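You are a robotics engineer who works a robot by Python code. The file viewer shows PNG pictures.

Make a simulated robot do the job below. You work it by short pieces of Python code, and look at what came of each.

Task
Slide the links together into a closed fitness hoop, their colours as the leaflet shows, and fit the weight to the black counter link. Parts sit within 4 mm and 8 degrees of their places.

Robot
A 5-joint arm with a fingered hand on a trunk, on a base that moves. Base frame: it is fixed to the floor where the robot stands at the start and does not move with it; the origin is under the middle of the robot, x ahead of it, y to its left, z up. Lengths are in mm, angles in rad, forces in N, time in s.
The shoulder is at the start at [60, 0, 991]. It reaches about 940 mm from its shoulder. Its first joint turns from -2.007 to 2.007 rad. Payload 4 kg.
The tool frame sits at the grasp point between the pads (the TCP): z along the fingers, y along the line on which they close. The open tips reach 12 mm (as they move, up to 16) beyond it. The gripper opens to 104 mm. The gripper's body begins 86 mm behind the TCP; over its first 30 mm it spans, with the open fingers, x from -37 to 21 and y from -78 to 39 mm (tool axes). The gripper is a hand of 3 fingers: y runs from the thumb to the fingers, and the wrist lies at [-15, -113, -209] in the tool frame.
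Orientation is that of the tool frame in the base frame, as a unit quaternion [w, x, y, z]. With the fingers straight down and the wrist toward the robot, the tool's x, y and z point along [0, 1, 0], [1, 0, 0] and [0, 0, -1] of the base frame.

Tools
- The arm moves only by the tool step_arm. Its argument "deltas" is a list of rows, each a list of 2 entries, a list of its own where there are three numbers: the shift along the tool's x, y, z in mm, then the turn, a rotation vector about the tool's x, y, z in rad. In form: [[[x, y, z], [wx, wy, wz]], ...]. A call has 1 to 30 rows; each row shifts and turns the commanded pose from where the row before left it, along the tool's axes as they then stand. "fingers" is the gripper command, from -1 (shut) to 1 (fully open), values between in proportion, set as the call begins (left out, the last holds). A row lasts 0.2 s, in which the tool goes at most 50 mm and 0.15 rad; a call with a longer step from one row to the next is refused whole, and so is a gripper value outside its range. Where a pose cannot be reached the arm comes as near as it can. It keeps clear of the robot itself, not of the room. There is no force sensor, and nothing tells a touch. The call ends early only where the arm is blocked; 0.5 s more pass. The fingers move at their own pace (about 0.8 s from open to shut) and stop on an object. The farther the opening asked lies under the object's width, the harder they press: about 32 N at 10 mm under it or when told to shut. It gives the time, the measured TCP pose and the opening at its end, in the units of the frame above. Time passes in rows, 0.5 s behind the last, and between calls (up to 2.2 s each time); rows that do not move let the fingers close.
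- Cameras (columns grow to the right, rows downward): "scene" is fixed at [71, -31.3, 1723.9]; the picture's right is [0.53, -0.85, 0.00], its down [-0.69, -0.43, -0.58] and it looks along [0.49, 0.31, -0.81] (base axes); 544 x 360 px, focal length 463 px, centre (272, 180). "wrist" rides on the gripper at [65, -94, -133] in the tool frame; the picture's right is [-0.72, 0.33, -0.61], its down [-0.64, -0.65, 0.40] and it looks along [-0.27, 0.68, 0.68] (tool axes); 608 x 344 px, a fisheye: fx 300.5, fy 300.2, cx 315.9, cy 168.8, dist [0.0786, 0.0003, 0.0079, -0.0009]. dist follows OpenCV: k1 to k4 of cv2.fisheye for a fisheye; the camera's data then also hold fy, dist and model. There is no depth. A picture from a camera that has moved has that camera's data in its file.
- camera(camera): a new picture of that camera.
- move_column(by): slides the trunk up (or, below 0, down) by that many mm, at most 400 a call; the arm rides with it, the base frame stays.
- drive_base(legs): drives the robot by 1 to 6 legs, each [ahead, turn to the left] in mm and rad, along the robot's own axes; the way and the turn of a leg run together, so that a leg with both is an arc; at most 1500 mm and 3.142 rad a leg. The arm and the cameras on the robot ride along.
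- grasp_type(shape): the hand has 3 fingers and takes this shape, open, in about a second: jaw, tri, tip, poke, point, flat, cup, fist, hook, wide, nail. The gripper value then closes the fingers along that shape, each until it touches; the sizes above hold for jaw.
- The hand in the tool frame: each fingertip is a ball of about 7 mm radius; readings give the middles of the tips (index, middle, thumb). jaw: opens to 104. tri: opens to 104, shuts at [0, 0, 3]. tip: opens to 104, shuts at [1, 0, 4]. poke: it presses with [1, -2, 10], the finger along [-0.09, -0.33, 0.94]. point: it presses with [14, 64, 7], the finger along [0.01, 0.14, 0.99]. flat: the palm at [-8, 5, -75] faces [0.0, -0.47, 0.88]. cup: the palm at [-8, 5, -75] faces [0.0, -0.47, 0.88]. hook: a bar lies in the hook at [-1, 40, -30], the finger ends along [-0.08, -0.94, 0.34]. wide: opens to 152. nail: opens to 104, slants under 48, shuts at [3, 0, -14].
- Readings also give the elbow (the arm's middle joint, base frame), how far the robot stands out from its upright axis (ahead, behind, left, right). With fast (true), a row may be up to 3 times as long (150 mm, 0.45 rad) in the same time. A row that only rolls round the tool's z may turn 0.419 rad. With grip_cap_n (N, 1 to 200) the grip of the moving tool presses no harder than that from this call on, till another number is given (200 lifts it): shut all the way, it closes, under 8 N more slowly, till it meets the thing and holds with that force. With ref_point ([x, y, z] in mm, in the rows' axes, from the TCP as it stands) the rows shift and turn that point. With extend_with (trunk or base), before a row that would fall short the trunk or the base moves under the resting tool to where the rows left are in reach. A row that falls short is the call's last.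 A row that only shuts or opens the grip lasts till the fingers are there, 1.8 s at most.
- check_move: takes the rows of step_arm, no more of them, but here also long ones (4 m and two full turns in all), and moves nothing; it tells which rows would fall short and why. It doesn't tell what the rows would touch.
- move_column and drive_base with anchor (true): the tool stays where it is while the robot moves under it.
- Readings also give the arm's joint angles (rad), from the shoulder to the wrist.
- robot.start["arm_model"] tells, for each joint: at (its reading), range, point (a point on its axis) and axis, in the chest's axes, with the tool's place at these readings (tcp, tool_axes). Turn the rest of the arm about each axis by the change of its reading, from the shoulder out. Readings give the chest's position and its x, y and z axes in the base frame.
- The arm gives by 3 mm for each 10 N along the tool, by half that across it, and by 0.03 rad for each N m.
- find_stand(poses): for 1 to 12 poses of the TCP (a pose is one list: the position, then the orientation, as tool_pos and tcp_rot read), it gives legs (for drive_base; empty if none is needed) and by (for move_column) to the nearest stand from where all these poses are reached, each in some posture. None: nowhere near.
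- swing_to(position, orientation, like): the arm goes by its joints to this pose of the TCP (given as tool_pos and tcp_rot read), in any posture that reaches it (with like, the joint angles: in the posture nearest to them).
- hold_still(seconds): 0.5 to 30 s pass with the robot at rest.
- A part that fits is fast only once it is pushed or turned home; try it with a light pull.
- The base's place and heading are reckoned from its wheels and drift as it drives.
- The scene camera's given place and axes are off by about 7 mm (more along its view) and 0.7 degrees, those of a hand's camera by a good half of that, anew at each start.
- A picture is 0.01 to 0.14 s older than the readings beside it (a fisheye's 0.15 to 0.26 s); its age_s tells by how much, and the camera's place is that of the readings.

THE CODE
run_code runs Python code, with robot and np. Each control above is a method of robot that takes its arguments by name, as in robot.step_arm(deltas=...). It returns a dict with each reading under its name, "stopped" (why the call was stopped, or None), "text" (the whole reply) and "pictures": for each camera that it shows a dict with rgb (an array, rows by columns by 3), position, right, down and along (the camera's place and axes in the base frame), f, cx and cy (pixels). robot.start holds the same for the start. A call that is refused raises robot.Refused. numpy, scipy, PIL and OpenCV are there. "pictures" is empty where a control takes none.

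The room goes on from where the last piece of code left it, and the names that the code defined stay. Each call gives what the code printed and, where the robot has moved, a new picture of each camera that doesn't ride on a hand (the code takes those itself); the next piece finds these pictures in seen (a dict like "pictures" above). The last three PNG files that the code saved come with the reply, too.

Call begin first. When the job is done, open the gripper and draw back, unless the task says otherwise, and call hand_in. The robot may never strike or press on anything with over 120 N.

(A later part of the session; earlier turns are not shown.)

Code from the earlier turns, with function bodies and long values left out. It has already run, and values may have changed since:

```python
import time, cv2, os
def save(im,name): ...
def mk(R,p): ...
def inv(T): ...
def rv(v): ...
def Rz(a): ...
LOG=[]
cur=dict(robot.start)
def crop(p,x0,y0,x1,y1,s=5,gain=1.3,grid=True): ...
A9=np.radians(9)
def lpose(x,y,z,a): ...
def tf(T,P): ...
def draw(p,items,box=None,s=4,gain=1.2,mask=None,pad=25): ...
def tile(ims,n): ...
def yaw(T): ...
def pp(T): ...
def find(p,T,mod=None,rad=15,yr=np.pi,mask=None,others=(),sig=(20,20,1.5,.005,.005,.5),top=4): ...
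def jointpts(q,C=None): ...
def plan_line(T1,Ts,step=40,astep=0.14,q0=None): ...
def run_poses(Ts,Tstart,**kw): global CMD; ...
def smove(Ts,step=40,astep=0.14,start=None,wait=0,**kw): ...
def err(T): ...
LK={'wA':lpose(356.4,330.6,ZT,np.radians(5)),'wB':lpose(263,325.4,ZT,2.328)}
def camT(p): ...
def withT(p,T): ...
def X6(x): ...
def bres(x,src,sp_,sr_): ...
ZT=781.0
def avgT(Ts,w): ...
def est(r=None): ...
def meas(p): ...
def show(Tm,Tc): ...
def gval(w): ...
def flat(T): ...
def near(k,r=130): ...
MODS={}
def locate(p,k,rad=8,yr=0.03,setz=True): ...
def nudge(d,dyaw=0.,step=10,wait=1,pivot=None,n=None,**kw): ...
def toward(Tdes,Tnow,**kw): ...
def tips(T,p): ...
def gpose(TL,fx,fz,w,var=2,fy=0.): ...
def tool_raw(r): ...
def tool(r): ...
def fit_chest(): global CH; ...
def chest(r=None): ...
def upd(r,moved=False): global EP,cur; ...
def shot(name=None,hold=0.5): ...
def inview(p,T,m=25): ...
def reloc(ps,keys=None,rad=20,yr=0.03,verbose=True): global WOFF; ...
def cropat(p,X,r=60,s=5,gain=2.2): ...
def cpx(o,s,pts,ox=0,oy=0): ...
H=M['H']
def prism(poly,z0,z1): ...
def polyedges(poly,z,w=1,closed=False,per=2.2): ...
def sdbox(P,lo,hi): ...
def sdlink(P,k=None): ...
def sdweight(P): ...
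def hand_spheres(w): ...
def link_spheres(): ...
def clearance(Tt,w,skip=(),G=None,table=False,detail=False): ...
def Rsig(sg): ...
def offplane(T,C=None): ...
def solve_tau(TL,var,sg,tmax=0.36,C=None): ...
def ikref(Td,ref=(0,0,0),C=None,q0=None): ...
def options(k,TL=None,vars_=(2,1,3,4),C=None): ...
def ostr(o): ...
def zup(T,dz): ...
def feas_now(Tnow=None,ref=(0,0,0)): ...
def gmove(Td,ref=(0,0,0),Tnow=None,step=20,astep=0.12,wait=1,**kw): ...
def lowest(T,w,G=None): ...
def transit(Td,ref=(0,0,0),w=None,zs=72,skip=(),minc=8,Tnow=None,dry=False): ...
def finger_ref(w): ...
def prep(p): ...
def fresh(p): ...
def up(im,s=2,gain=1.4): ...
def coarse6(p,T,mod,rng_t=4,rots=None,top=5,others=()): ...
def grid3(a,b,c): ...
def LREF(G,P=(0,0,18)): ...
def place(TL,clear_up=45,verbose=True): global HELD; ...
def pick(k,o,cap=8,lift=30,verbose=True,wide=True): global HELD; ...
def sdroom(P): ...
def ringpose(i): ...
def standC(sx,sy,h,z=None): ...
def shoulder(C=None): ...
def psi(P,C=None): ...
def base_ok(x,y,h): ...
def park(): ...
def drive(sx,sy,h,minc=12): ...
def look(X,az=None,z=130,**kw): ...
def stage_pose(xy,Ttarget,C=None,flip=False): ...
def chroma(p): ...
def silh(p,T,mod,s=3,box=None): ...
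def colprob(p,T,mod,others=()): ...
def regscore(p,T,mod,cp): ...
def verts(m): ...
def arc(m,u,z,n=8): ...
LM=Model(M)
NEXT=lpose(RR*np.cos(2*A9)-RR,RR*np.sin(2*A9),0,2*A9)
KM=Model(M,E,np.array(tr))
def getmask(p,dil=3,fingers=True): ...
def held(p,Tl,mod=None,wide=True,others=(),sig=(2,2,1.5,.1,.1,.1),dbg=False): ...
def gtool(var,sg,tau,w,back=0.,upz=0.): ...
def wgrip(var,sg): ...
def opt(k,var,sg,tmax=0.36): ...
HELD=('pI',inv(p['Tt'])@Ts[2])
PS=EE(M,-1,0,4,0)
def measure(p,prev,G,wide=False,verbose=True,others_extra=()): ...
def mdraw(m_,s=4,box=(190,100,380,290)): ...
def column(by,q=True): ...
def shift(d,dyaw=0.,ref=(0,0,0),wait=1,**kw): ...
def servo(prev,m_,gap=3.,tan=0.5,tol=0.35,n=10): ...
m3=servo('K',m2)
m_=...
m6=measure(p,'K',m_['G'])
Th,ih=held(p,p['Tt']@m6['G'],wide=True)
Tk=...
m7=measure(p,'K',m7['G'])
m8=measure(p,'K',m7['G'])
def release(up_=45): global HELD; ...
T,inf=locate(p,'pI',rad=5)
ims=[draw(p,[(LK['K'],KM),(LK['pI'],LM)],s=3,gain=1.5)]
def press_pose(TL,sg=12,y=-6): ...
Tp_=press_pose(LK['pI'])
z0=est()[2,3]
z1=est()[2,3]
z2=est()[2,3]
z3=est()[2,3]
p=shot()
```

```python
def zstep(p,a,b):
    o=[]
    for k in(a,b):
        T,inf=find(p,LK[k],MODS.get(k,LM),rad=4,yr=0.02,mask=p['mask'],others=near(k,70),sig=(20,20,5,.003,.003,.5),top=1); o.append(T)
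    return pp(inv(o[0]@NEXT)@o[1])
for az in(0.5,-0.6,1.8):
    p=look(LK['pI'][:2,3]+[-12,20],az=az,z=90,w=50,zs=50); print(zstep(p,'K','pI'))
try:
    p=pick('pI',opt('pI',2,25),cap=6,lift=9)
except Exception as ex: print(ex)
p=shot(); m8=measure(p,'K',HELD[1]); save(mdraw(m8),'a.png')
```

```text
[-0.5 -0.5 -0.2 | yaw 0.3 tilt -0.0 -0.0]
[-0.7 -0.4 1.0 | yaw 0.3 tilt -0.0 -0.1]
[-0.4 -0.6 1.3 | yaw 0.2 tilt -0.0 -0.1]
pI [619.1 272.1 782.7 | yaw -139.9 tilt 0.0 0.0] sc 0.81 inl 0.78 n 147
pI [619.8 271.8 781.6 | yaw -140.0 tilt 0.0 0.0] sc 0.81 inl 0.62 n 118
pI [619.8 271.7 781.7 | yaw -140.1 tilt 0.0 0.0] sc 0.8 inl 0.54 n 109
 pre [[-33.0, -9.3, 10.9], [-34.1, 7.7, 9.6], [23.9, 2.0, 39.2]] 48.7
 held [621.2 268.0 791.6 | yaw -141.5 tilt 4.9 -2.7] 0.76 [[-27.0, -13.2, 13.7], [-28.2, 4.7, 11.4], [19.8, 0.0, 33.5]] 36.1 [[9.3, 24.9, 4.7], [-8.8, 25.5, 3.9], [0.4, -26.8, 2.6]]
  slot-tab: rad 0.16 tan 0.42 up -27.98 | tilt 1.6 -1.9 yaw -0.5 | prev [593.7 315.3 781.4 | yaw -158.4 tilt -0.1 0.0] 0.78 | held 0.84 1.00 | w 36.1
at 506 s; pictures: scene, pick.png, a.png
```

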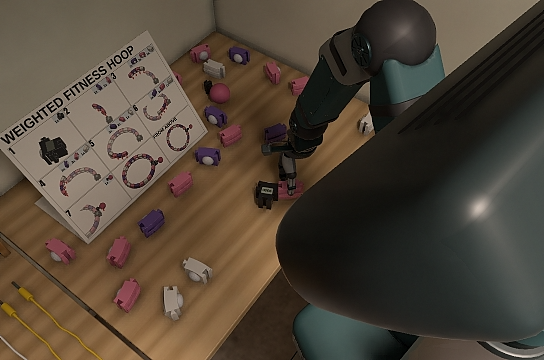

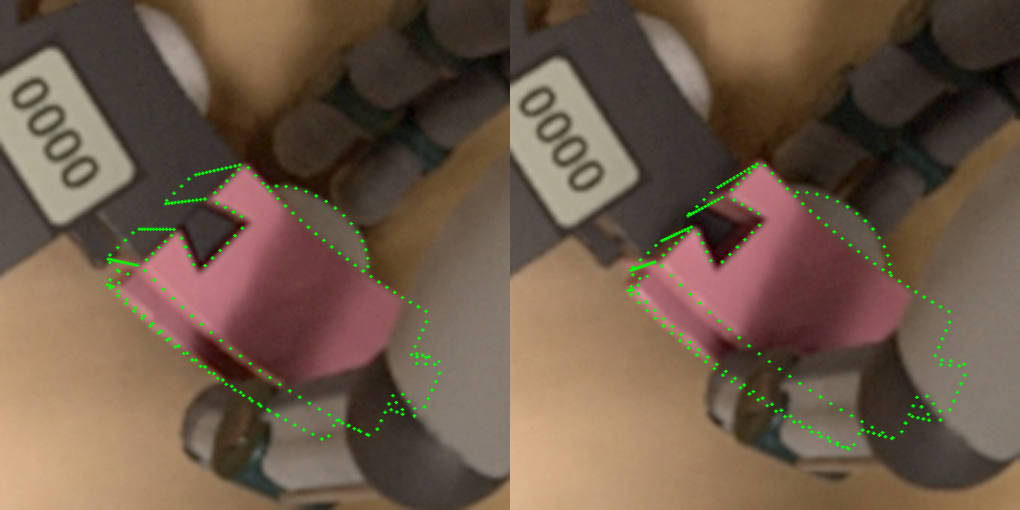

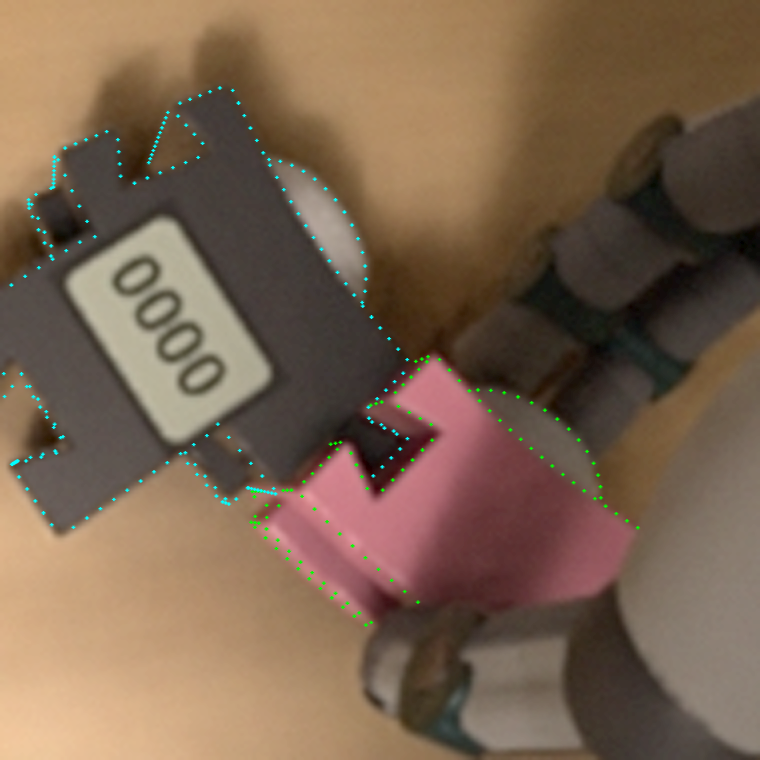

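```python
column(-(H+m8['d'][2])-1.2); release(40); LK['pI']=LK['K']@NEXT; CHAIN=['K','pI']
def refresh_tail(p,n=2,rad=5):
    for k in CHAIN[-n:]:
        if not inview(p,LK[k],15): continue
        T,inf=find(p,LK[k],MODS.get(k,LM),rad=rad,yr=0.025,mask=p['mask'],others=near(k,70),sig=(20,20,1.0,.003,.003,.5),top=2)
        if inf['sc']>0.55: LK[k]=flat(T)
        else: print('  weak',k,inf['sc'])
        if k==CHAIN[-1]: zl=T[2,3]
    a,b=CHAIN[-2:]; print(' joint %s-%s'%(a,b),pp(inv(LK[a]@NEXT)@LK[b]),'z %.1f'%(zl-ZT),'| vs ideal',pp(inv(IDEAL(len(CHAIN)-1))@LK[b]))
def IDEAL(i): return LK['K']@np.linalg.matrix_power(NEXT,i)
p=shot(); refresh_tail(p)
SH0=1110.
def trunk_to(z):
    d=z-shoulder()[2]
    if abs(d)>4: column(d)
def insert(prev=None,maxtilt=3.2,tries=3):
    global HELD
    prev=prev or CHAIN[-1]; k,G=HELD; ims=[]
    Tt_=zup(LK[prev]@NEXT,H+8); ref=tf(G,PS)[0]; F,q,e,ok=ikref(Tt_@inv(G),ref); print(' insert tilt %.1f'%e,ok,'q',q.round(2),'clear',clearance(zup(F,-H-8),cur['grip_width']+18,(k,prev),detail=True))
    if e>maxtilt or not ok: raise Exception('pose not good')
    transit(Tt_@inv(G),ref,skip=(prev,)); p=shot(); m_=measure(p,prev,G,wide=False); LK[prev]=flat(m_['Tp'])
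    for t in range(tries):
        if m_['ip']['sc']<0.55 or m_['ih']['sc']<0.6: save(mdraw(m_),'ins.png'); raise Exception('poor fit')
        m3=servo(prev,m_); ims=[mdraw(m3,3)]; HELD=(k,m3['G'])
        column(-(m3['d'][2]+4.5)); p=shot(); m4=measure(p,prev,m3['G']); ims.append(mdraw(m4,3)); S=inv(m3['G'])@m4['G']
        sl=np.linalg.norm(tf(S,PS)[0]-PS); print('   slip %.1f'%sl,pp(S)); save(tile(ims,2),'ins.png')
        if m4['d'][2]<-3.0 and sl<1.6: break
        column(9); p=shot(); m_=measure(p,prev,m4['G'],wide=True); LK[prev]=flat(m_['Tp'])
    else: raise Exception('did not enter')
    column(-14); p=shot(); m5=measure(p,prev,m4['G']); S=inv(m3['G'])@m5['G']; sl=np.linalg.norm(tf(S,PS)[0]-PS); ims.append(mdraw(m5,3)); save(tile(ims,2),'ins.png')
    if m5['d'][2]>m4['d'][2]-11 or sl>2.5: raise Exception('jam? slip %.1f %s'%(sl,pp(S)))
    column(-(H+m5['d'][2])-1.5); p=shot(); m6=measure(p,prev,m5['G']); ims.append(mdraw(m6,3)); save(tile(ims,2),'ins.png')
    if m6['d'][2]>-H+2.5: raise Exception('not home')
    LK[prev]=flat(m6['Tp']); LK[k]=LK[prev]@NEXT; release(12); CHAIN.append(k); trunk_to(SH0); p=shot(); refresh_tail(p)
    ims.append(draw(p,[(LK[j],MODS.get(j,LM)) for j in CHAIN[-2:]],(190,100,380,290),3,1.5)); save(tile(ims,3),'ins.png')
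trunk_to(SH0)
print(pp(LK['vD']),pp(stage_pose(LK['vD'][:2,3],LK['pI']@NEXT)))
t0=time.time(); p=pick('vD',opt('vD',2,25),cap=6); insert(); print(time.time()-t0)
```

```text
joint K-pI [0.2 -1.0 0.0 | yaw 0.6 tilt 0.0 0.0] z 1.3 | vs ideal [0.2 -1.0 0.0 | yaw 0.6 tilt 0.0 0.0]
[757.8 399.0 781.0 | yaw -121.0 tilt 0.0 0.0] [757.8 399.0 781.0 | yaw -120.5 tilt 0.0 0.0]
vD [757.1 399.2 781.4 | yaw -121.4 tilt -0.0 0.0] sc 0.76 inl 0.71 n 207
vD [757.1 398.5 782.7 | yaw -121.6 tilt 0.0 0.0] sc 0.76 inl 0.72 n 160
vD [757.6 398.9 782.1 | yaw -122.0 tilt 0.0 -0.0] sc 0.72 inl 0.7 n 142
 pre [[-32.5, -9.9, 9.9], [-33.3, 6.8, 10.1], [24.6, -1.2, 37.9]] 49.5
 held [757.6 397.2 812.8 | yaw -122.6 tilt -0.9 -2.3] 0.74 [[-26.2, -9.9, 13.1], [-27.8, 7.8, 13.1], [18.9, 0.2, 33.9]] 35.9 [[9.5, 24.2, 4.3], [-8.2, 25.7, 4.2], [-0.7, -25.4, 2.8]]
 insert tilt 0.2 True q [ 0.04  0.5   2.17  0.22 -0.11] clear (np.float64(43.02047148579223), 'K')
  slot-tab: rad 1.19 tan -2.26 up 6.77 | tilt -0.4 -0.4 yaw 0.2 | prev [619.5 270.9 781.2 | yaw -140.7 tilt -0.0 0.1] 0.79 | held 0.76 0.99 | w 35.7
  slot-tab: rad -0.09 tan 0.28 up 2.74 | tilt -0.2 -0.8 yaw 0.3 | prev [619.4 270.6 781.5 | yaw -140.7 tilt -0.0 0.1] 0.77 | held 0.74 0.99 | w 35.7
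  slot-tab: rad -0.80 tan 0.59 up -4.96 | tilt 0.5 -0.5 yaw 0.3 | prev [618.9 270.2 781.2 | yaw -141.1 tilt -0.0 0.1] 0.80 | held 0.74 0.99 | w 35.9
   slip 0.6 [-0.1 0.4 -0.1 | yaw -0.4 tilt 0.8 0.3]
  slot-tab: rad -0.82 tan 0.35 up -18.76 | tilt -0.2 -0.1 yaw 1.1 | prev [618.9 270.4 781.5 | yaw -141.1 tilt -0.0 0.0] 0.78 | held 0.71 1.00 | w 35.8
  slot-tab: rad -0.46 tan -0.13 up -38.68 | tilt -0.8 0.1 yaw 1.7 | prev [619.8 270.1 781.5 | yaw -141.0 tilt 0.0 -0.0] 0.82 | held 0.80 0.99 | w 35.8
 joint pI-vD [-0.4 -0.2 0.0 | yaw 1.6 tilt 0.0 0.0] z -0.5 | vs ideal [1.0 -0.5 0.0 | yaw 0.8 tilt 0.0 0.0]
75.2092719078064
at 535 s; pictures: scene, pick.png, ins.png
```

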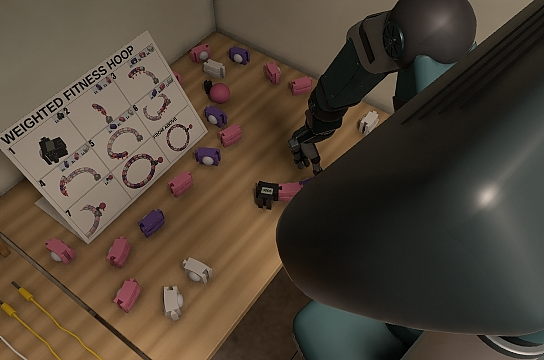

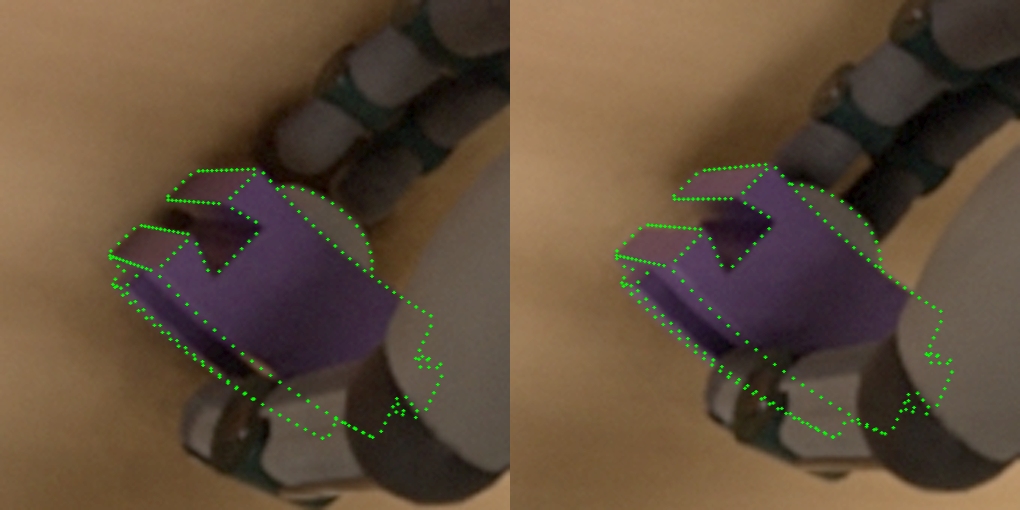

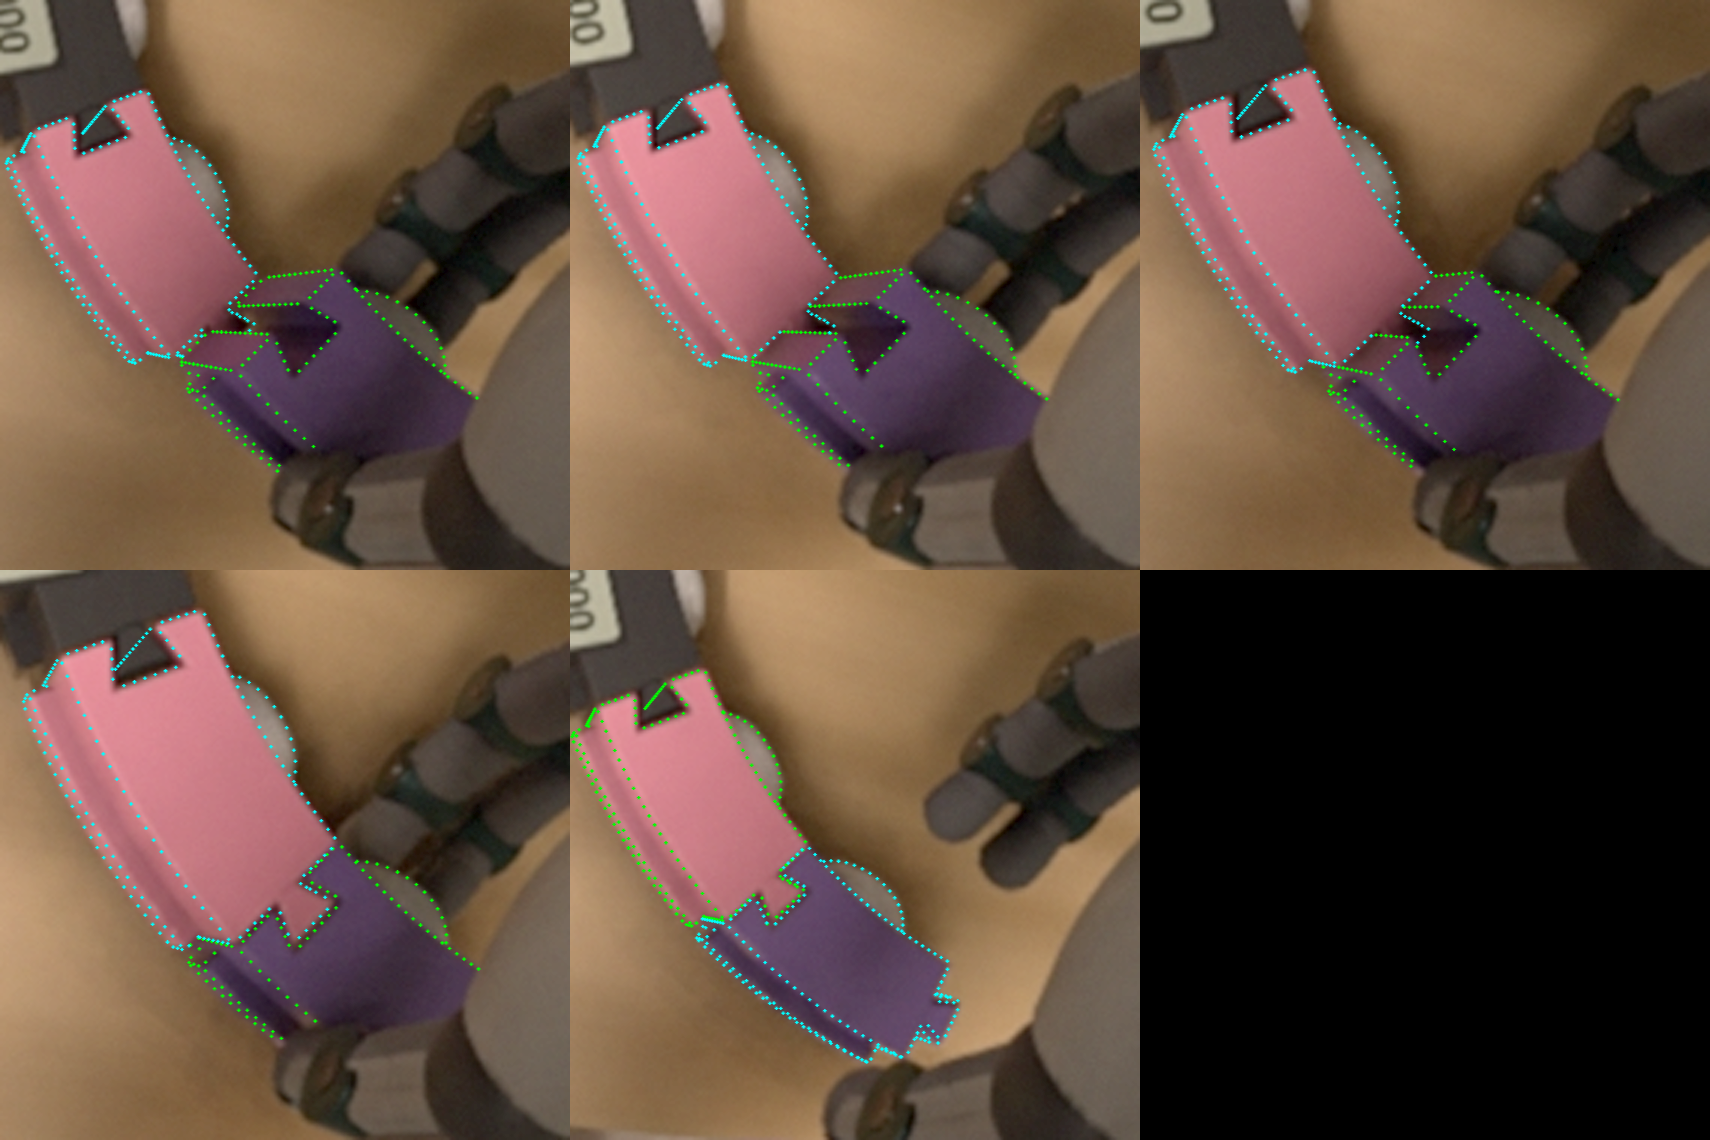

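```python
from scipy.optimize import brentq
RI=164.3; NEXTI=lpose(RI*np.cos(2*A9)-RI,RI*np.sin(2*A9),0,2*A9)
def IDEAL(i): return LK['K']@np.linalg.matrix_power(NEXTI,i)
def yawbias():
    i=len(CHAIN); D=inv(IDEAL(i))@LK[CHAIN[-1]]@NEXTI
    return float(np.clip(-np.degrees(yaw(D))+0.35*D[0,3],-1.0,1.0))
def servo(prev,m_,gap=3.,tan=0.5,tol=0.35,n=10,rad=0.15,yb=None):
    yb=yawbias() if yb is None else yb
    for it in range(n):
        e=np.array([rad,tan,gap])-m_['d']; ey=yb-m_['r'][2]
        if abs(e[0])<tol and abs(e[1])<tol+.05 and abs(e[2])<1.5 and abs(ey)<0.8: return m_
        g=1.0 if np.linalg.norm(e[:2])>1 else 0.85
        if abs(e[2])<1.0: e[2]=0
        shift(m_['Rj']@(e*[g,g,1]),np.radians(ey) if abs(ey)>0.5 else 0,tf(m_['G'],PS)[0])
        p=shot(); m_=measure(p,prev,m_['G']); LK[prev]=flat(m_['Tp'])
    print('servo not converged'); return m_
def target(n=0): return LK[CHAIN[-1]]@np.linalg.matrix_power(NEXTI,n+1)
def insplan(Tt_,C=None,verbose=True):
    for sg in (25,26,27,28):
        tau,off=solve_tau(Tt_,2,np.radians(sg-2.3),0.27 if sg<28 else 0.40,C)
        if off==0: break
    F,q,e,ok=ikref(Tt_@gtool(2,np.radians(sg-2.3),tau,38),(0,0,0),C); ok2=ikref(zup(Tt_,80)@gtool(2,np.radians(sg-2.3),tau,38),(0,0,0),C)[3]
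    if verbose: print('plan sg',sg,'tau %.1f off %.1f e %.1f'%(np.degrees(tau),np.degrees(off),e),ok,ok2,q.round(2))
    return dict(sg=sg,tau=tau,e=e,ok=bool(ok and ok2),q=q)
def stage_for(xy,pl,C=None,flip=False):
    base=psi(xy,C)+(0 if flip else np.pi); f=lambda a: offplane(lpose(xy[0],xy[1],ZT,base+a)@gtool(2,np.radians(pl['sg']),pl['tau'],40),C)
    return lpose(xy[0],xy[1],ZT,base+brentq(f,-1.5,1.5))
def fetch(k,var,sg,TS,cap=6):
    o=opt(k,var,sg); print('fetch',k,'tau %.1f off %.1f'%(np.degrees(o['tau']),o['off']))
    pick(k,o,cap=cap,verbose=False); F,q,e,ok=ikref(TS@inv(HELD[1]),LREF(HELD[1])); print(' set-down tilt %.1f'%e,ok,clearance(F,cur['grip_width']+18,(k,),HELD[1],detail=True))
    if e>24: raise Exception('too tilted')
    place(TS)
def build(k,pl=None):
    pl=pl or insplan(target()); o=opt(k,2,pl['sg'],0.42); print('build',k,'tau %.1f off %.1f'%(np.degrees(o['tau']),o['off']))
    pick(k,o,cap=6); insert()
pl=insplan(target()); TS=stage_for((720,400),pl); print(pp(TS), clearance(TS@gtool(2,0.44,pl['tau'],50,4),50,detail=True))
fetch('pD',2,24,TS); build('pD',pl)
```

```text
plan sg 25 tau -7.8 off 0.0 e 0.0 True True [ 0.12  0.64  2.13  0.09 -0.51]
[720.0 400.0 781.0 | yaw -87.6 tilt 0.0 0.0] (np.float64(-2.4473962177204385), 'pE')
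fetch pD tau 0.5 off 0.0
pD [496.2 505.9 782.9 | yaw -100.7 tilt 0.0 0.0] sc 0.75 inl 0.72 n 196
pD [496.0 506.0 781.3 | yaw -101.5 tilt 0.0 -0.0] sc 0.76 inl 0.73 n 152
pD [496.1 505.9 781.3 | yaw -101.5 tilt 0.0 0.0] sc 0.73 inl 0.75 n 142
 held [496.3 503.3 810.5 | yaw -101.0 tilt -0.3 -1.9] 0.74 [[-26.5, -8.3, 13.8], [-27.3, 8.8, 14.3], [19.6, -0.6, 34.3]] 33.6 [[7.9, 23.8, 4.3], [-9.1, 24.4, 3.4], [0.0, -26.6, 2.8]]
 set-down tilt 8.2 True (np.float64(-4.1914588504444055), 'pE')
pD [717.6 398.6 782.3 | yaw -92.9 tilt -0.0 -0.0] sc 0.73 inl 0.65 n 237
 placed, tilt at set-down 8.2, off [-2.4 -1.4] -5.3
build pD tau -6.4 off 0.0
pD [717.5 398.6 782.2 | yaw -94.0 tilt -0.0 0.0] sc 0.73 inl 0.7 n 207
pD [718.0 398.8 782.6 | yaw -93.5 tilt 0.0 -0.0] sc 0.74 inl 0.68 n 156
pD [718.5 399.0 781.8 | yaw -93.7 tilt 0.0 -0.0] sc 0.7 inl 0.73 n 146
 pre [[-33.8, -8.2, 8.4], [-33.4, 7.5, 10.1], [24.9, -3.4, 37.4]] 49.8
 held [717.9 397.1 812.6 | yaw -94.5 tilt -0.2 -3.1] 0.7 [[-27.8, -8.0, 13.6], [-27.5, 8.4, 14.2], [18.8, -1.1, 34.0]] 36.7 [[8.1, 25.3, 3.0], [-8.3, 25.4, 4.3], [-0.6, -25.2, 2.1]]
 insert tilt 1.8 True q [ 0.12  0.51  2.15  0.2  -0.52] clear (np.float64(44.36452314382242), 'pI')
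  slot-tab: rad 0.15 tan 2.70 up 7.33 | tilt 1.3 -1.6 yaw -0.3 | prev [657.8 235.8 780.6 | yaw -121.9 tilt -0.0 0.1] 0.76 | held 0.70 0.98 | w 36.3
  slot-tab: rad -0.66 tan 0.17 up 2.85 | tilt 2.4 -1.2 yaw -0.0 | prev [658.2 235.1 780.4 | yaw -122.3 tilt -0.1 0.1] 0.78 | held 0.73 0.99 | w 36.8
  slot-tab: rad 0.77 tan 0.37 up 2.38 | tilt 2.5 -1.3 yaw -0.8 | prev [657.3 235.1 780.6 | yaw -122.0 tilt -0.0 0.1] 0.76 | held 0.73 0.99 | w 36.8
  slot-tab: rad -0.78 tan -0.10 up 3.73 | tilt 2.5 -1.2 yaw -0.6 | prev [658.2 235.8 780.4 | yaw -122.1 tilt -0.1 0.2] 0.77 | held 0.74 0.99 | w 36.8
  slot-tab: rad 0.55 tan 0.34 up 3.60 | tilt 2.5 -1.1 yaw -0.5 | prev [658.1 235.4 780.6 | yaw -122.1 tilt -0.0 0.1] 0.77 | held 0.72 0.99 | w 36.3
  slot-tab: rad 0.99 tan 0.03 up 3.75 | tilt 1.4 -0.1 yaw 0.5 | prev [658.1 235.4 780.6 | yaw -122.2 tilt -0.0 0.1] 0.77 | held 0.72 0.99 | w 33.8
  slot-tab: rad -1.19 tan -0.28 up 2.73 | tilt 1.9 -0.6 yaw -2.1 | prev [658.2 235.6 780.5 | yaw -122.3 tilt -0.1 0.1] 0.77 | held 0.73 0.99 | w 35.8
  slot-tab: rad 0.65 tan 1.12 up 2.54 | tilt 2.5 -0.5 yaw -0.2 | prev [657.4 235.5 780.6 | yaw -122.3 tilt -0.0 0.2] 0.78 | held 0.72 0.99 | w 35.5
  slot-tab: rad 2.29 tan 1.87 up 2.48 | tilt 2.9 -1.6 yaw 1.7 | prev [657.5 235.5 780.5 | yaw -122.0 tilt -0.0 0.1] 0.76 | held 0.72 0.99 | w 34.3
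  slot-tab: rad -0.51 tan 0.38 up 3.09 | tilt 2.3 -1.5 yaw -0.5 | prev [657.8 235.7 780.6 | yaw -122.3 tilt -0.0 0.1] 0.76 | held 0.72 0.99 | w 34.4
  slot-tab: rad -0.41 tan -0.91 up 2.80 | tilt 2.4 -0.9 yaw -2.7 | prev [657.9 235.0 780.2 | yaw -122.0 tilt -0.1 0.2] 0.78 | held 0.74 0.99 | w 35.0
servo not converged
  slot-tab: rad -2.85 tan -0.84 up -4.93 | tilt 3.4 1.8 yaw -3.9 | prev [656.6 235.4 780.7 | yaw -122.6 tilt -0.0 0.2] 0.73 | held 0.52 0.98 | w 33.6
   slip 1.8 [-1.0 -0.7 0.1 | yaw -1.8 tilt 0.9 2.7]
  slot-tab: rad -0.33 tan -2.08 up 7.88 | tilt -7.6 -5.2 yaw -4.8 | prev [656.2 236.2 780.6 | yaw -122.9 tilt -0.0 0.1] 0.79 | held 0.73 0.99 | w 33.4
  slot-tab: rad 0.81 tan -1.12 up 4.14 | tilt -7.6 -7.2 yaw 0.2 | prev [656.3 235.8 780.8 | yaw -122.6 tilt -0.0 0.1] 0.76 | held 0.74 0.99 | w 33.4
  slot-tab: rad 0.24 tan 0.87 up 2.83 | tilt -7.1 -7.4 yaw 0.9 | prev [656.9 236.1 780.6 | yaw -122.8 tilt -0.0 0.1] 0.77 | held 0.73 0.99 | w 33.4
  slot-tab: rad -0.69 tan 0.16 up -4.63 | tilt -6.5 -7.0 yaw -0.9 | prev [656.4 236.0 780.8 | yaw -122.5 tilt -0.0 0.1] 0.78 | held 0.70 1.00 | w 34.8
   slip 0.9 [-0.3 -0.4 0.1 | yaw -1.5 tilt 0.5 0.5]
  slot-tab: rad -1.08 tan 3.45 up -15.13 | tilt -9.4 -4.1 yaw -0.4 | prev [655.4 240.5 781.0 | yaw -125.0 tilt 0.0 -0.0] 0.74 | held 0.41 0.99 | w 35.4
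Traceback (most recent call last):
  File "code73", line 38, in <module>
    fetch('pD',2,24,TS); build('pD',pl)
                         ~~~~~^^^^^^^^^
  File "code73", line 36, in build
    pick(k,o,cap=6); insert()
                     ~~~~~~^^
  File "code72", line 32, in insert
    if m5['d'][2]>m4['d'][2]-11 or sl>2.5: raise Exception('jam? slip %.1f %s'%(sl,pp(S)))
                                           ^^^^^^^^^^^^^^^^^^^^^^^^^^^^^^^^^^^^^^^^^^^^^^^
Exception: jam? slip 2.9 [-1.3 -0.1 0.5 | yaw -3.1 tilt -2.6 3.5]
at 583 s; pictures: scene, pick.png, ins.png
```

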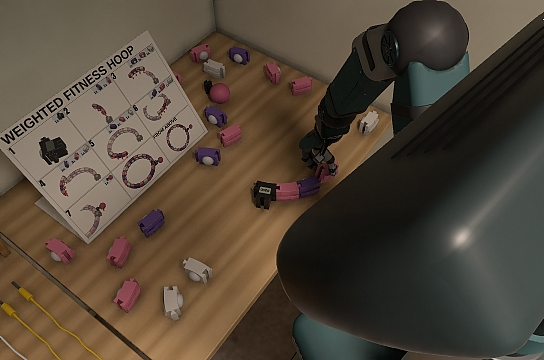

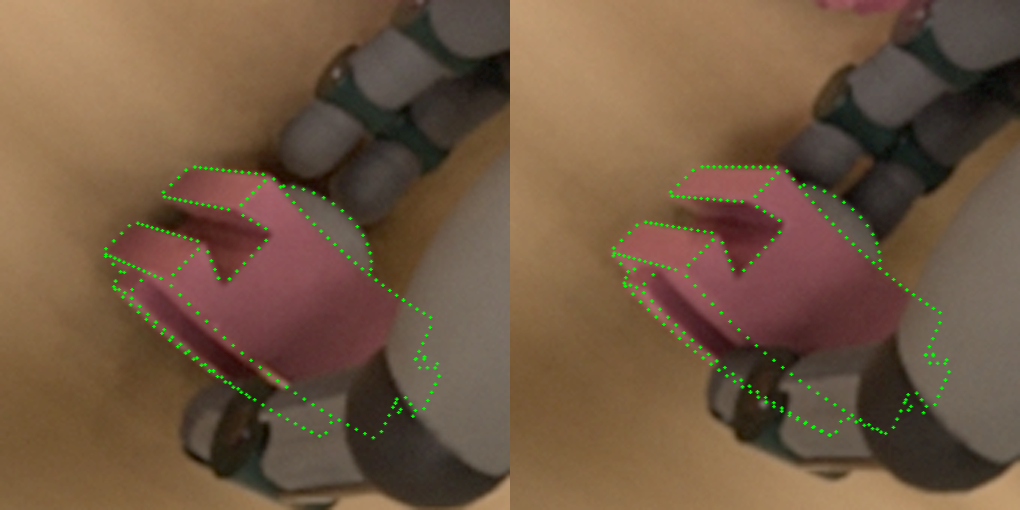

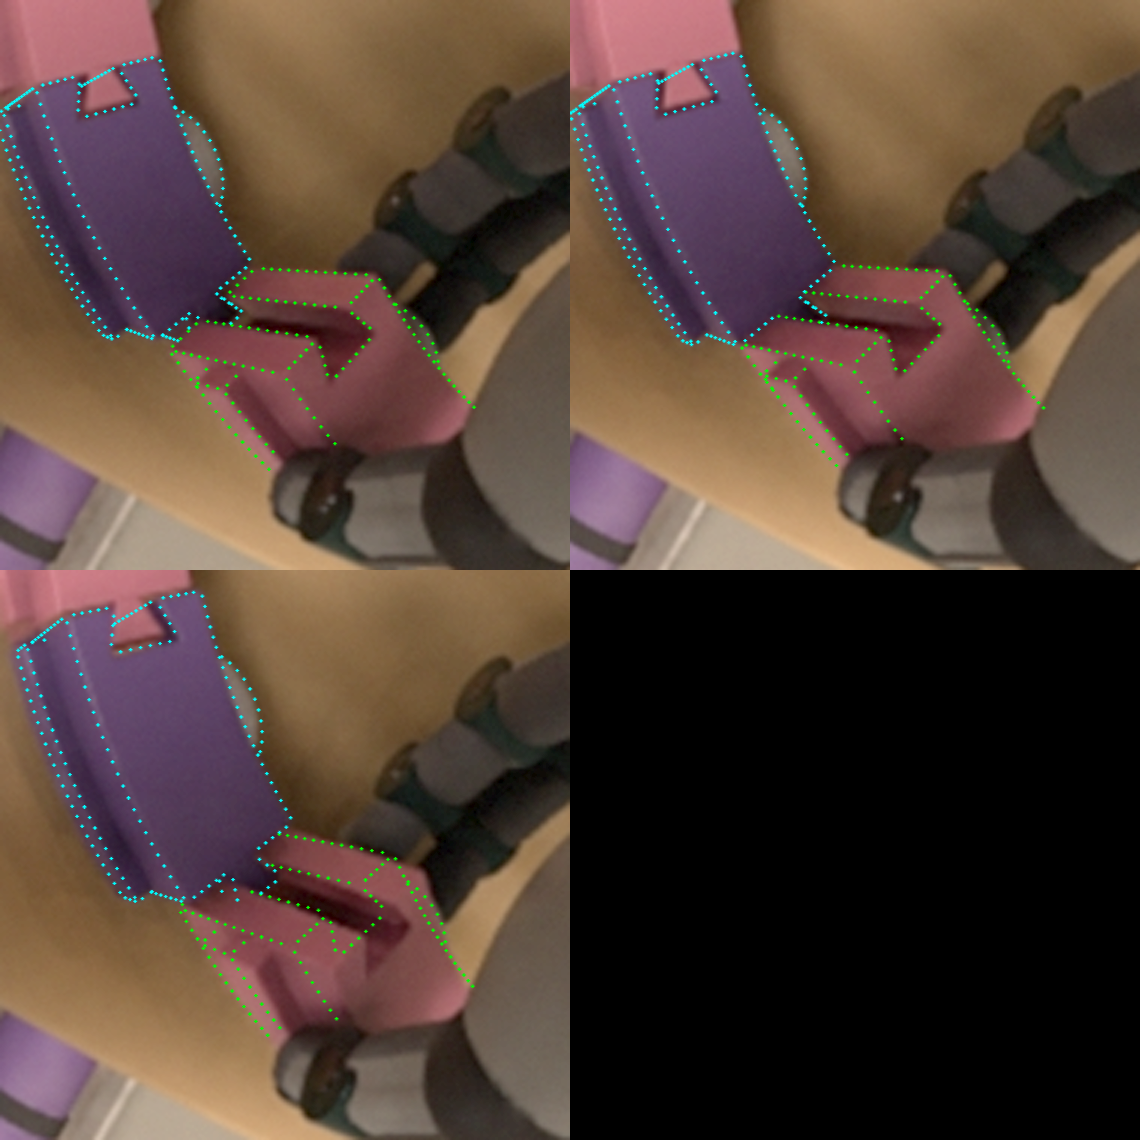

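```python
for l in LOG[-42:]: print(l['time_s'],l['grip_width'],l['fingertips'],l['tool_pos'],l['joint angles'][-1])
column(45); p=shot(); G=HELD[1]
best=None
for r in [(-12,0,0),(-20,0,0),(-6,0,0),(-20,-6,0)]:
    c=np.array([0,0,20.]); R=rv(np.radians(r)); T,inf=held(p,p['Tt']@G@mk(R,c-R@c)); print(pp(T),inf['sc'],inf['rs'])
    if best is None or inf['tot']>best[1]['tot']: best=(T,inf)
HELD=('pD',inv(p['Tt'])@best[0]); save(draw(p,[(best[0],LM)],(150,80,400,310),4,1.5),'a.png'); print(tips(best[0],p))
```

```text
555.5 49.8 [[8.7, 32.3, 4.0], [-7.1, 32.0, 4.2], [0.7, -32.8, 2.9]] [717.8, 407.4, 817.3] -0.475
556.0 49.8 [[8.7, 32.3, 4.0], [-7.1, 32.0, 4.2], [0.7, -32.8, 2.9]] [718.2, 407.7, 816.8] -0.475
556.9 49.8 [[8.7, 32.3, 4.0], [-7.1, 32.0, 4.2], [0.7, -32.8, 2.9]] [718.8, 407.9, 807.8] -0.48
557.4 49.8 [[8.7, 32.3, 4.0], [-7.1, 32.0, 4.2], [0.7, -32.8, 2.9]] [718.8, 407.9, 807.9] -0.48
558.3 43.0 [[7.7, 29.1, 4.5], [-8.7, 27.8, 2.9], [0.2, -26.7, 1.7]] [719.3, 406.0, 808.2] -0.482
560.0 36.7 [[8.1, 25.3, 3.0], [-8.3, 25.4, 4.3], [-0.6, -25.2, 2.1]] [719.3, 406.1, 808.1] -0.482
561.2 36.7 [[8.1, 25.3, 3.0], [-8.3, 25.4, 4.3], [-0.6, -25.2, 2.1]] [719.2, 407.0, 839.6] -0.482
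561.7 36.7 [[8.1, 25.3, 3.0], [-8.3, 25.4, 4.3], [-0.6, -25.2, 2.1]] [719.2, 406.9, 839.4] -0.482
564.3 36.3 [[8.1, 25.3, 3.0], [-8.3, 25.4, 4.3], [-0.6, -25.2, 2.1]] [710.8, 223.1, 852.3] -0.522
564.8 36.3 [[8.1, 25.3, 3.0], [-8.3, 25.4, 4.3], [-0.6, -25.2, 2.1]] [710.7, 223.1, 852.6] -0.522
565.6 36.8 [[8.1, 25.3, 3.0], [-9.6, 24.5, 3.3], [0.8, -24.3, 2.5]] [707.9, 224.4, 848.6] -0.515
566.1 36.8 [[8.1, 25.3, 3.0], [-9.6, 24.5, 3.3], [0.8, -24.3, 2.5]] [707.9, 224.6, 848.4] -0.515
566.6 36.8 [[8.1, 25.3, 3.0], [-9.6, 24.5, 3.3], [0.8, -24.3, 2.5]] [705.4, 222.0, 847.6] -0.51
567.1 36.8 [[8.1, 25.3, 3.0], [-9.6, 24.5, 3.3], [0.8, -24.3, 2.5]] [705.5, 222.1, 847.7] -0.51
567.6 36.8 [[8.1, 25.3, 3.0], [-9.6, 24.5, 3.3], [0.8, -24.3, 2.5]] [707.9, 225.4, 849.1] -0.508
568.1 36.8 [[8.1, 25.3, 3.0], [-9.6, 24.5, 3.3], [0.8, -24.3, 2.5]] [707.8, 225.3, 849.0] -0.508
568.6 36.8 [[8.1, 25.3, 3.0], [-9.6, 24.5, 3.3], [0.8, -24.3, 2.5]] [707.9, 223.2, 849.9] -0.51
569.1 36.3 [[8.0, 24.3, 4.1], [-9.2, 25.3, 4.1], [0.0, -24.9, 2.2]] [707.9, 223.4, 849.9] -0.51
569.8 34.4 [[8.0, 24.3, 4.1], [-9.2, 25.3, 4.1], [0.3, -26.4, 2.6]] [707.9, 223.4, 849.9] -0.51
570.3 33.8 [[8.0, 24.3, 4.1], [-9.2, 25.3, 4.1], [0.2, -24.1, 3.6]] [707.9, 223.4, 849.9] -0.51
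570.9 35.9 [[8.2, 25.1, 4.6], [-9.2, 25.3, 4.1], [1.3, -25.1, 2.4]] [707.3, 224.8, 848.2] -0.492
571.4 35.8 [[8.2, 25.1, 4.6], [-9.2, 25.3, 4.1], [1.3, -25.1, 2.4]] [707.4, 224.9, 848.1] -0.492
571.9 35.5 [[8.2, 25.1, 4.6], [-9.2, 25.3, 4.1], [1.3, -25.1, 2.4]] [706.8, 222.2, 848.7] -0.52
572.4 35.5 [[8.2, 25.1, 4.6], [-9.2, 25.3, 4.1], [1.3, -25.1, 2.4]] [706.8, 222.3, 848.8] -0.52
573.2 34.5 [[8.3, 24.4, 3.5], [-9.2, 25.3, 4.1], [0.2, -25.6, 2.6]] [706.8, 222.3, 848.8] -0.52
573.7 34.3 [[8.3, 24.4, 3.5], [-9.2, 25.3, 4.1], [0.2, -25.6, 2.6]] [706.8, 222.3, 848.8] -0.52
574.5 34.4 [[8.3, 24.4, 3.5], [-9.2, 25.3, 4.1], [0.2, -25.6, 2.6]] [707.6, 225.5, 849.5] -0.476
575.0 34.4 [[8.3, 24.4, 3.5], [-9.2, 25.3, 4.1], [0.2, -25.6, 2.6]] [707.7, 225.4, 849.5] -0.476
575.6 34.5 [[8.3, 24.4, 3.5], [-9.2, 25.3, 4.1], [0.2, -25.6, 2.6]] [707.2, 223.2, 848.9] -0.476
576.1 35.0 [[9.0, 24.5, 3.9], [-9.2, 25.3, 4.1], [1.4, -24.9, 3.5]] [707.3, 223.2, 848.9] -0.476
576.9 33.7 [[9.7, 23.8, 3.9], [-9.2, 24.1, 3.7], [1.4, -24.9, 3.5]] [706.8, 224.5, 842.1] -0.475
577.5 33.6 [[9.7, 23.8, 3.9], [-9.2, 24.1, 3.7], [0.0, -25.1, 3.4]] [706.8, 224.4, 841.8] -0.475
578.3 33.4 [[9.7, 23.8, 3.9], [-9.2, 24.1, 3.7], [1.2, -24.7, 2.8]] [704.9, 224.2, 850.3] -0.476
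578.8 33.4 [[9.7, 23.8, 3.9], [-9.2, 24.1, 3.7], [1.2, -24.7, 2.8]] [705.1, 224.1, 850.6] -0.476
579.4 33.4 [[9.7, 23.8, 3.9], [-9.2, 24.1, 3.7], [1.2, -24.7, 2.8]] [707.9, 225.4, 846.8] -0.572
579.9 33.4 [[9.7, 23.8, 3.9], [-9.2, 24.1, 3.7], [1.2, -24.7, 2.8]] [707.9, 225.6, 846.8] -0.571
580.4 33.4 [[9.7, 23.8, 3.9], [-9.2, 24.1, 3.7], [1.2, -24.7, 2.8]] [710.3, 226.1, 845.7] -0.581
580.9 33.4 [[9.7, 23.8, 3.9], [-9.2, 24.1, 3.7], [1.2, -24.7, 2.8]] [710.4, 226.1, 845.6] -0.581
581.7 32.6 [[9.7, 23.8, 3.9], [-9.2, 24.1, 3.7], [2.5, -24.5, 3.4]] [709.9, 226.6, 839.0] -0.581
582.2 34.8 [[9.7, 23.8, 3.9], [-9.2, 24.1, 3.7], [0.6, -24.8, 3.5]] [710.0, 226.8, 838.7] -0.581
583.0 35.4 [[8.8, 23.5, 3.0], [-9.3, 22.9, 3.9], [0.2, -25.2, 3.5]] [710.3, 226.3, 826.7] -0.579
583.5 35.4 [[8.8, 23.5, 3.0], [-9.3, 22.9, 3.9], [0.2, -25.2, 3.5]] [710.3, 226.3, 826.6] -0.579
[704.2 215.3 843.6 | yaw -105.3 tilt -8.6 -7.6] 0.73 0.566
[701.2 216.8 843.0 | yaw -102.9 tilt -13.5 -6.8] 0.65 0.599
[704.5 215.3 843.5 | yaw -105.5 tilt -8.3 -7.6] 0.73 0.57
[701.1 216.7 843.2 | yaw -102.9 tilt -13.6 -6.9] 0.64 0.585
[[-26.7, -10.3, 13.9], [-26.9, 7.0, 20.3], [19.5, -2.5, 30.5]]
at 585 s; pictures: scene, a.png
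```

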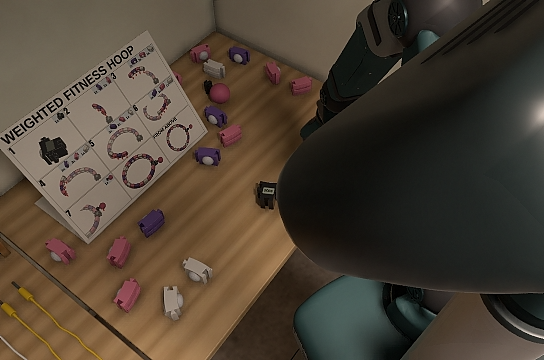

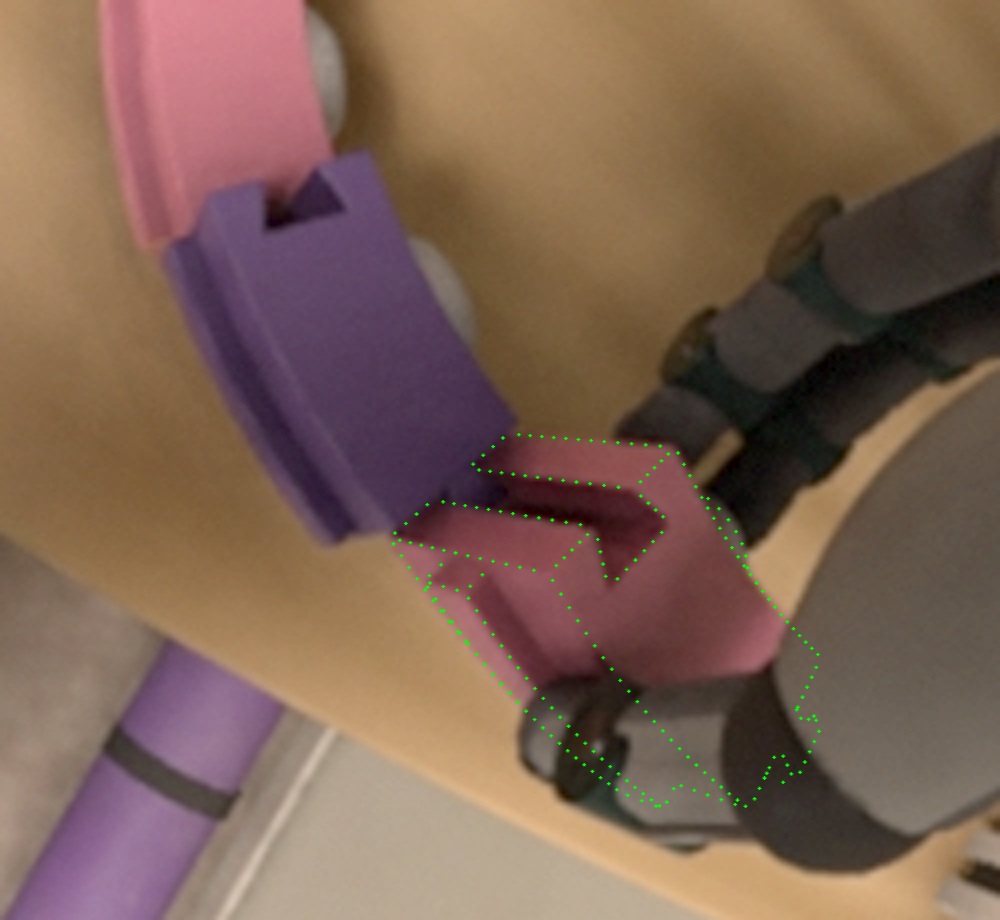

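```python
Th=best[0]; bb=None
for dz in (16,22,28,34):
    T,inf=held(p,zup(LK['vD'],dz),LM,wide=True,sig=(3,3,3,.1,.1,.1),others=[(Th,LM)]); print(dz,pp(T),inf['sc'],inf['rs'])
    if bb is None or inf['sc']>bb[1]['sc']: bb=(T,inf)
Tv_=bb[0]; print('pink vs purple',pp(inv(Tv_@NEXT)@Th))
ims=[draw(p,[(Th,LM),(Tv_,LM)],(150,80,400,310),3,1.5)]
dz=Tv_[2,3]-ZT
column(-dz/2); column(-dz/2+1); p=shot()
Th,inf=held(p,p['Tt']@HELD[1]); T,inf2=held(p,LK['vD'],LM,wide=True,sig=(3,3,3,.1,.1,.1),others=[(Th,LM)]); print(pp(Th),inf['sc'],pp(T),inf2['sc'],'pink vs purple',pp(inv(T@NEXT)@Th))
ims.append(draw(p,[(Th,LM),(T,LM)],(150,80,400,310),3,1.5)); save(tile(ims,2),'a.png')
```

```text
16 [659.9 234.2 805.1 | yaw -121.1 tilt 6.7 -4.0] 0.63 0.881
22 [661.1 233.6 810.7 | yaw -121.4 tilt 8.7 -0.6] 0.75 0.874
28 [660.4 233.9 811.2 | yaw -121.1 tilt 7.6 -0.4] 0.76 0.872
34 [660.3 233.8 811.4 | yaw -121.1 tilt 7.5 -0.4] 0.76 0.873
pink vs purple [1.4 -0.4 25.8 | yaw -1.6 tilt -15.6 -5.1]
[704.2 215.1 813.4 | yaw -103.5 tilt -10.5 -8.0] 0.69 [657.9 235.2 785.3 | yaw -121.2 tilt 1.6 0.2] 0.75 pink vs purple [1.0 -0.7 26.7 | yaw -0.1 tilt -12.1 -7.7]
at 587 s; pictures: scene, a.png
```

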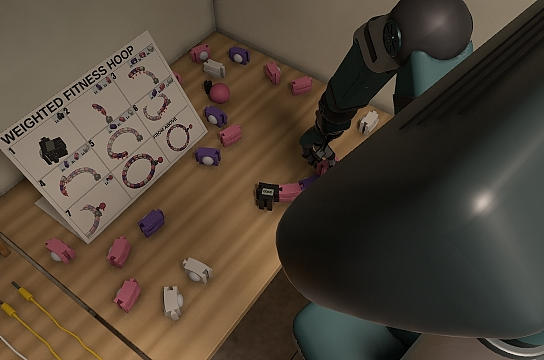

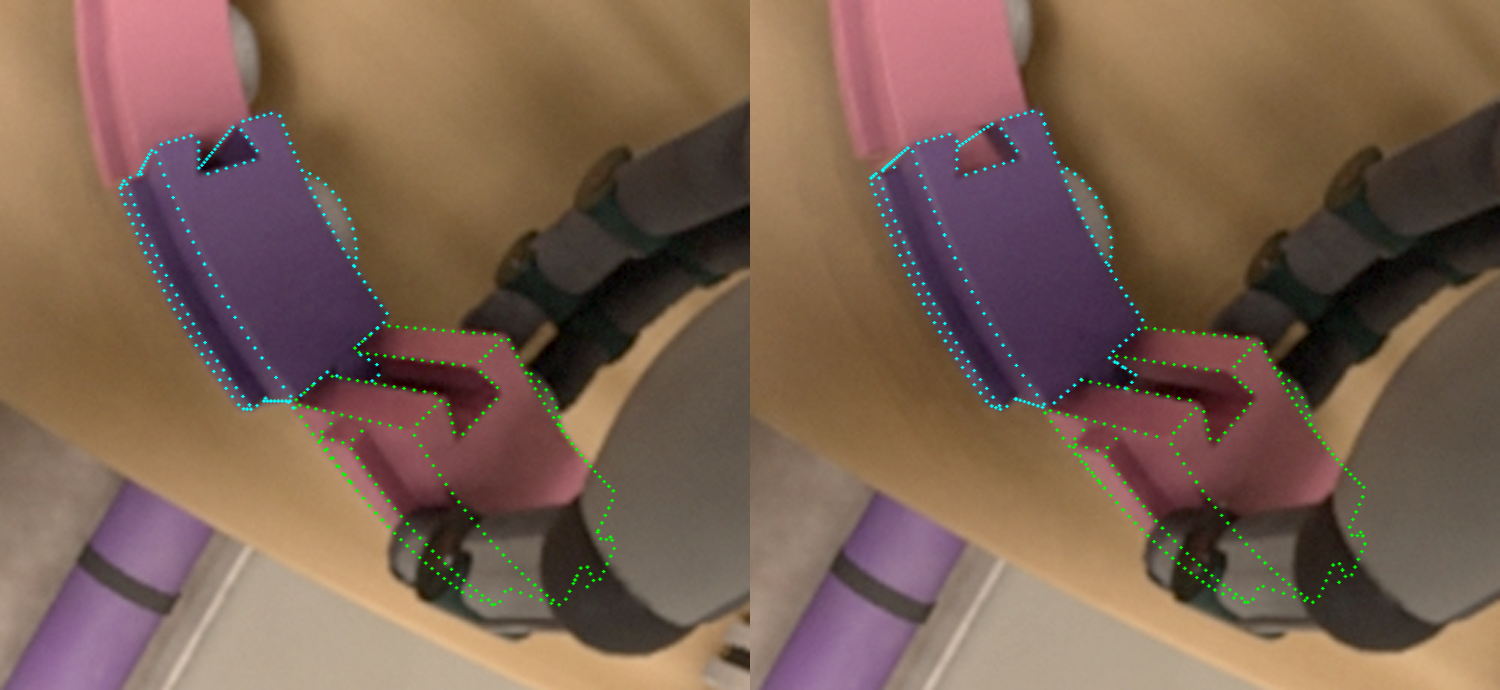

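```python
G=inv(p['Tt'])@Th; HELD=('pD',G); ref=tf(G,PS)[0]
Pw=tf(Th,PS)[0]-[0,0,3.5]; R=Rz(yaw(T)+2*A9); Tdes=mk(R,Pw-R@PS)
print(ikref(Tdes@inv(G),ref)[1:])
gmove(Tdes@inv(G),ref,p['Tt'],astep=0.04); ims=[]
def both(p,Tprev):
    Th,inf=held(p,p['Tt']@HELD[1]); T,inf2=held(p,Tprev,LM,wide=True,sig=(3,3,3,.1,.1,.1),others=[(Th,LM)]); print(pp(Th),inf['sc'],pp(T),inf2['sc'],'rel',pp(inv(T@NEXT)@Th))
    ims.append(draw(p,[(Th,LM),(T,LM)],(150,80,400,310),3,1.5)); return Th,T
p=shot(); Th,T=both(p,LK['vD']); HELD=('pD',inv(p['Tt'])@Th)
column(12); p=shot(); Th,T=both(p,LK['vD']); save(tile(ims,2),'a.png')
```

```text
(array([ 0.113,  0.495,  2.317, -0.169, -0.589]), np.float64(5.380724399254221), np.True_)
[700.9 216.5 811.7 | yaw -105.6 tilt -13.4 1.3] 0.73 [653.5 235.4 780.2 | yaw -122.1 tilt 0.2 0.4] 0.75 rel [-1.5 -0.5 31.3 | yaw -1.5 tilt -13.7 1.0]
[702.5 216.2 823.4 | yaw -104.1 tilt -11.4 1.7] 0.76 [653.9 236.0 780.5 | yaw -121.8 tilt -0.1 0.6] 0.72 rel [-0.9 0.8 42.9 | yaw -0.2 tilt -11.4 1.1]
at 591 s; pictures: scene, a.png
```

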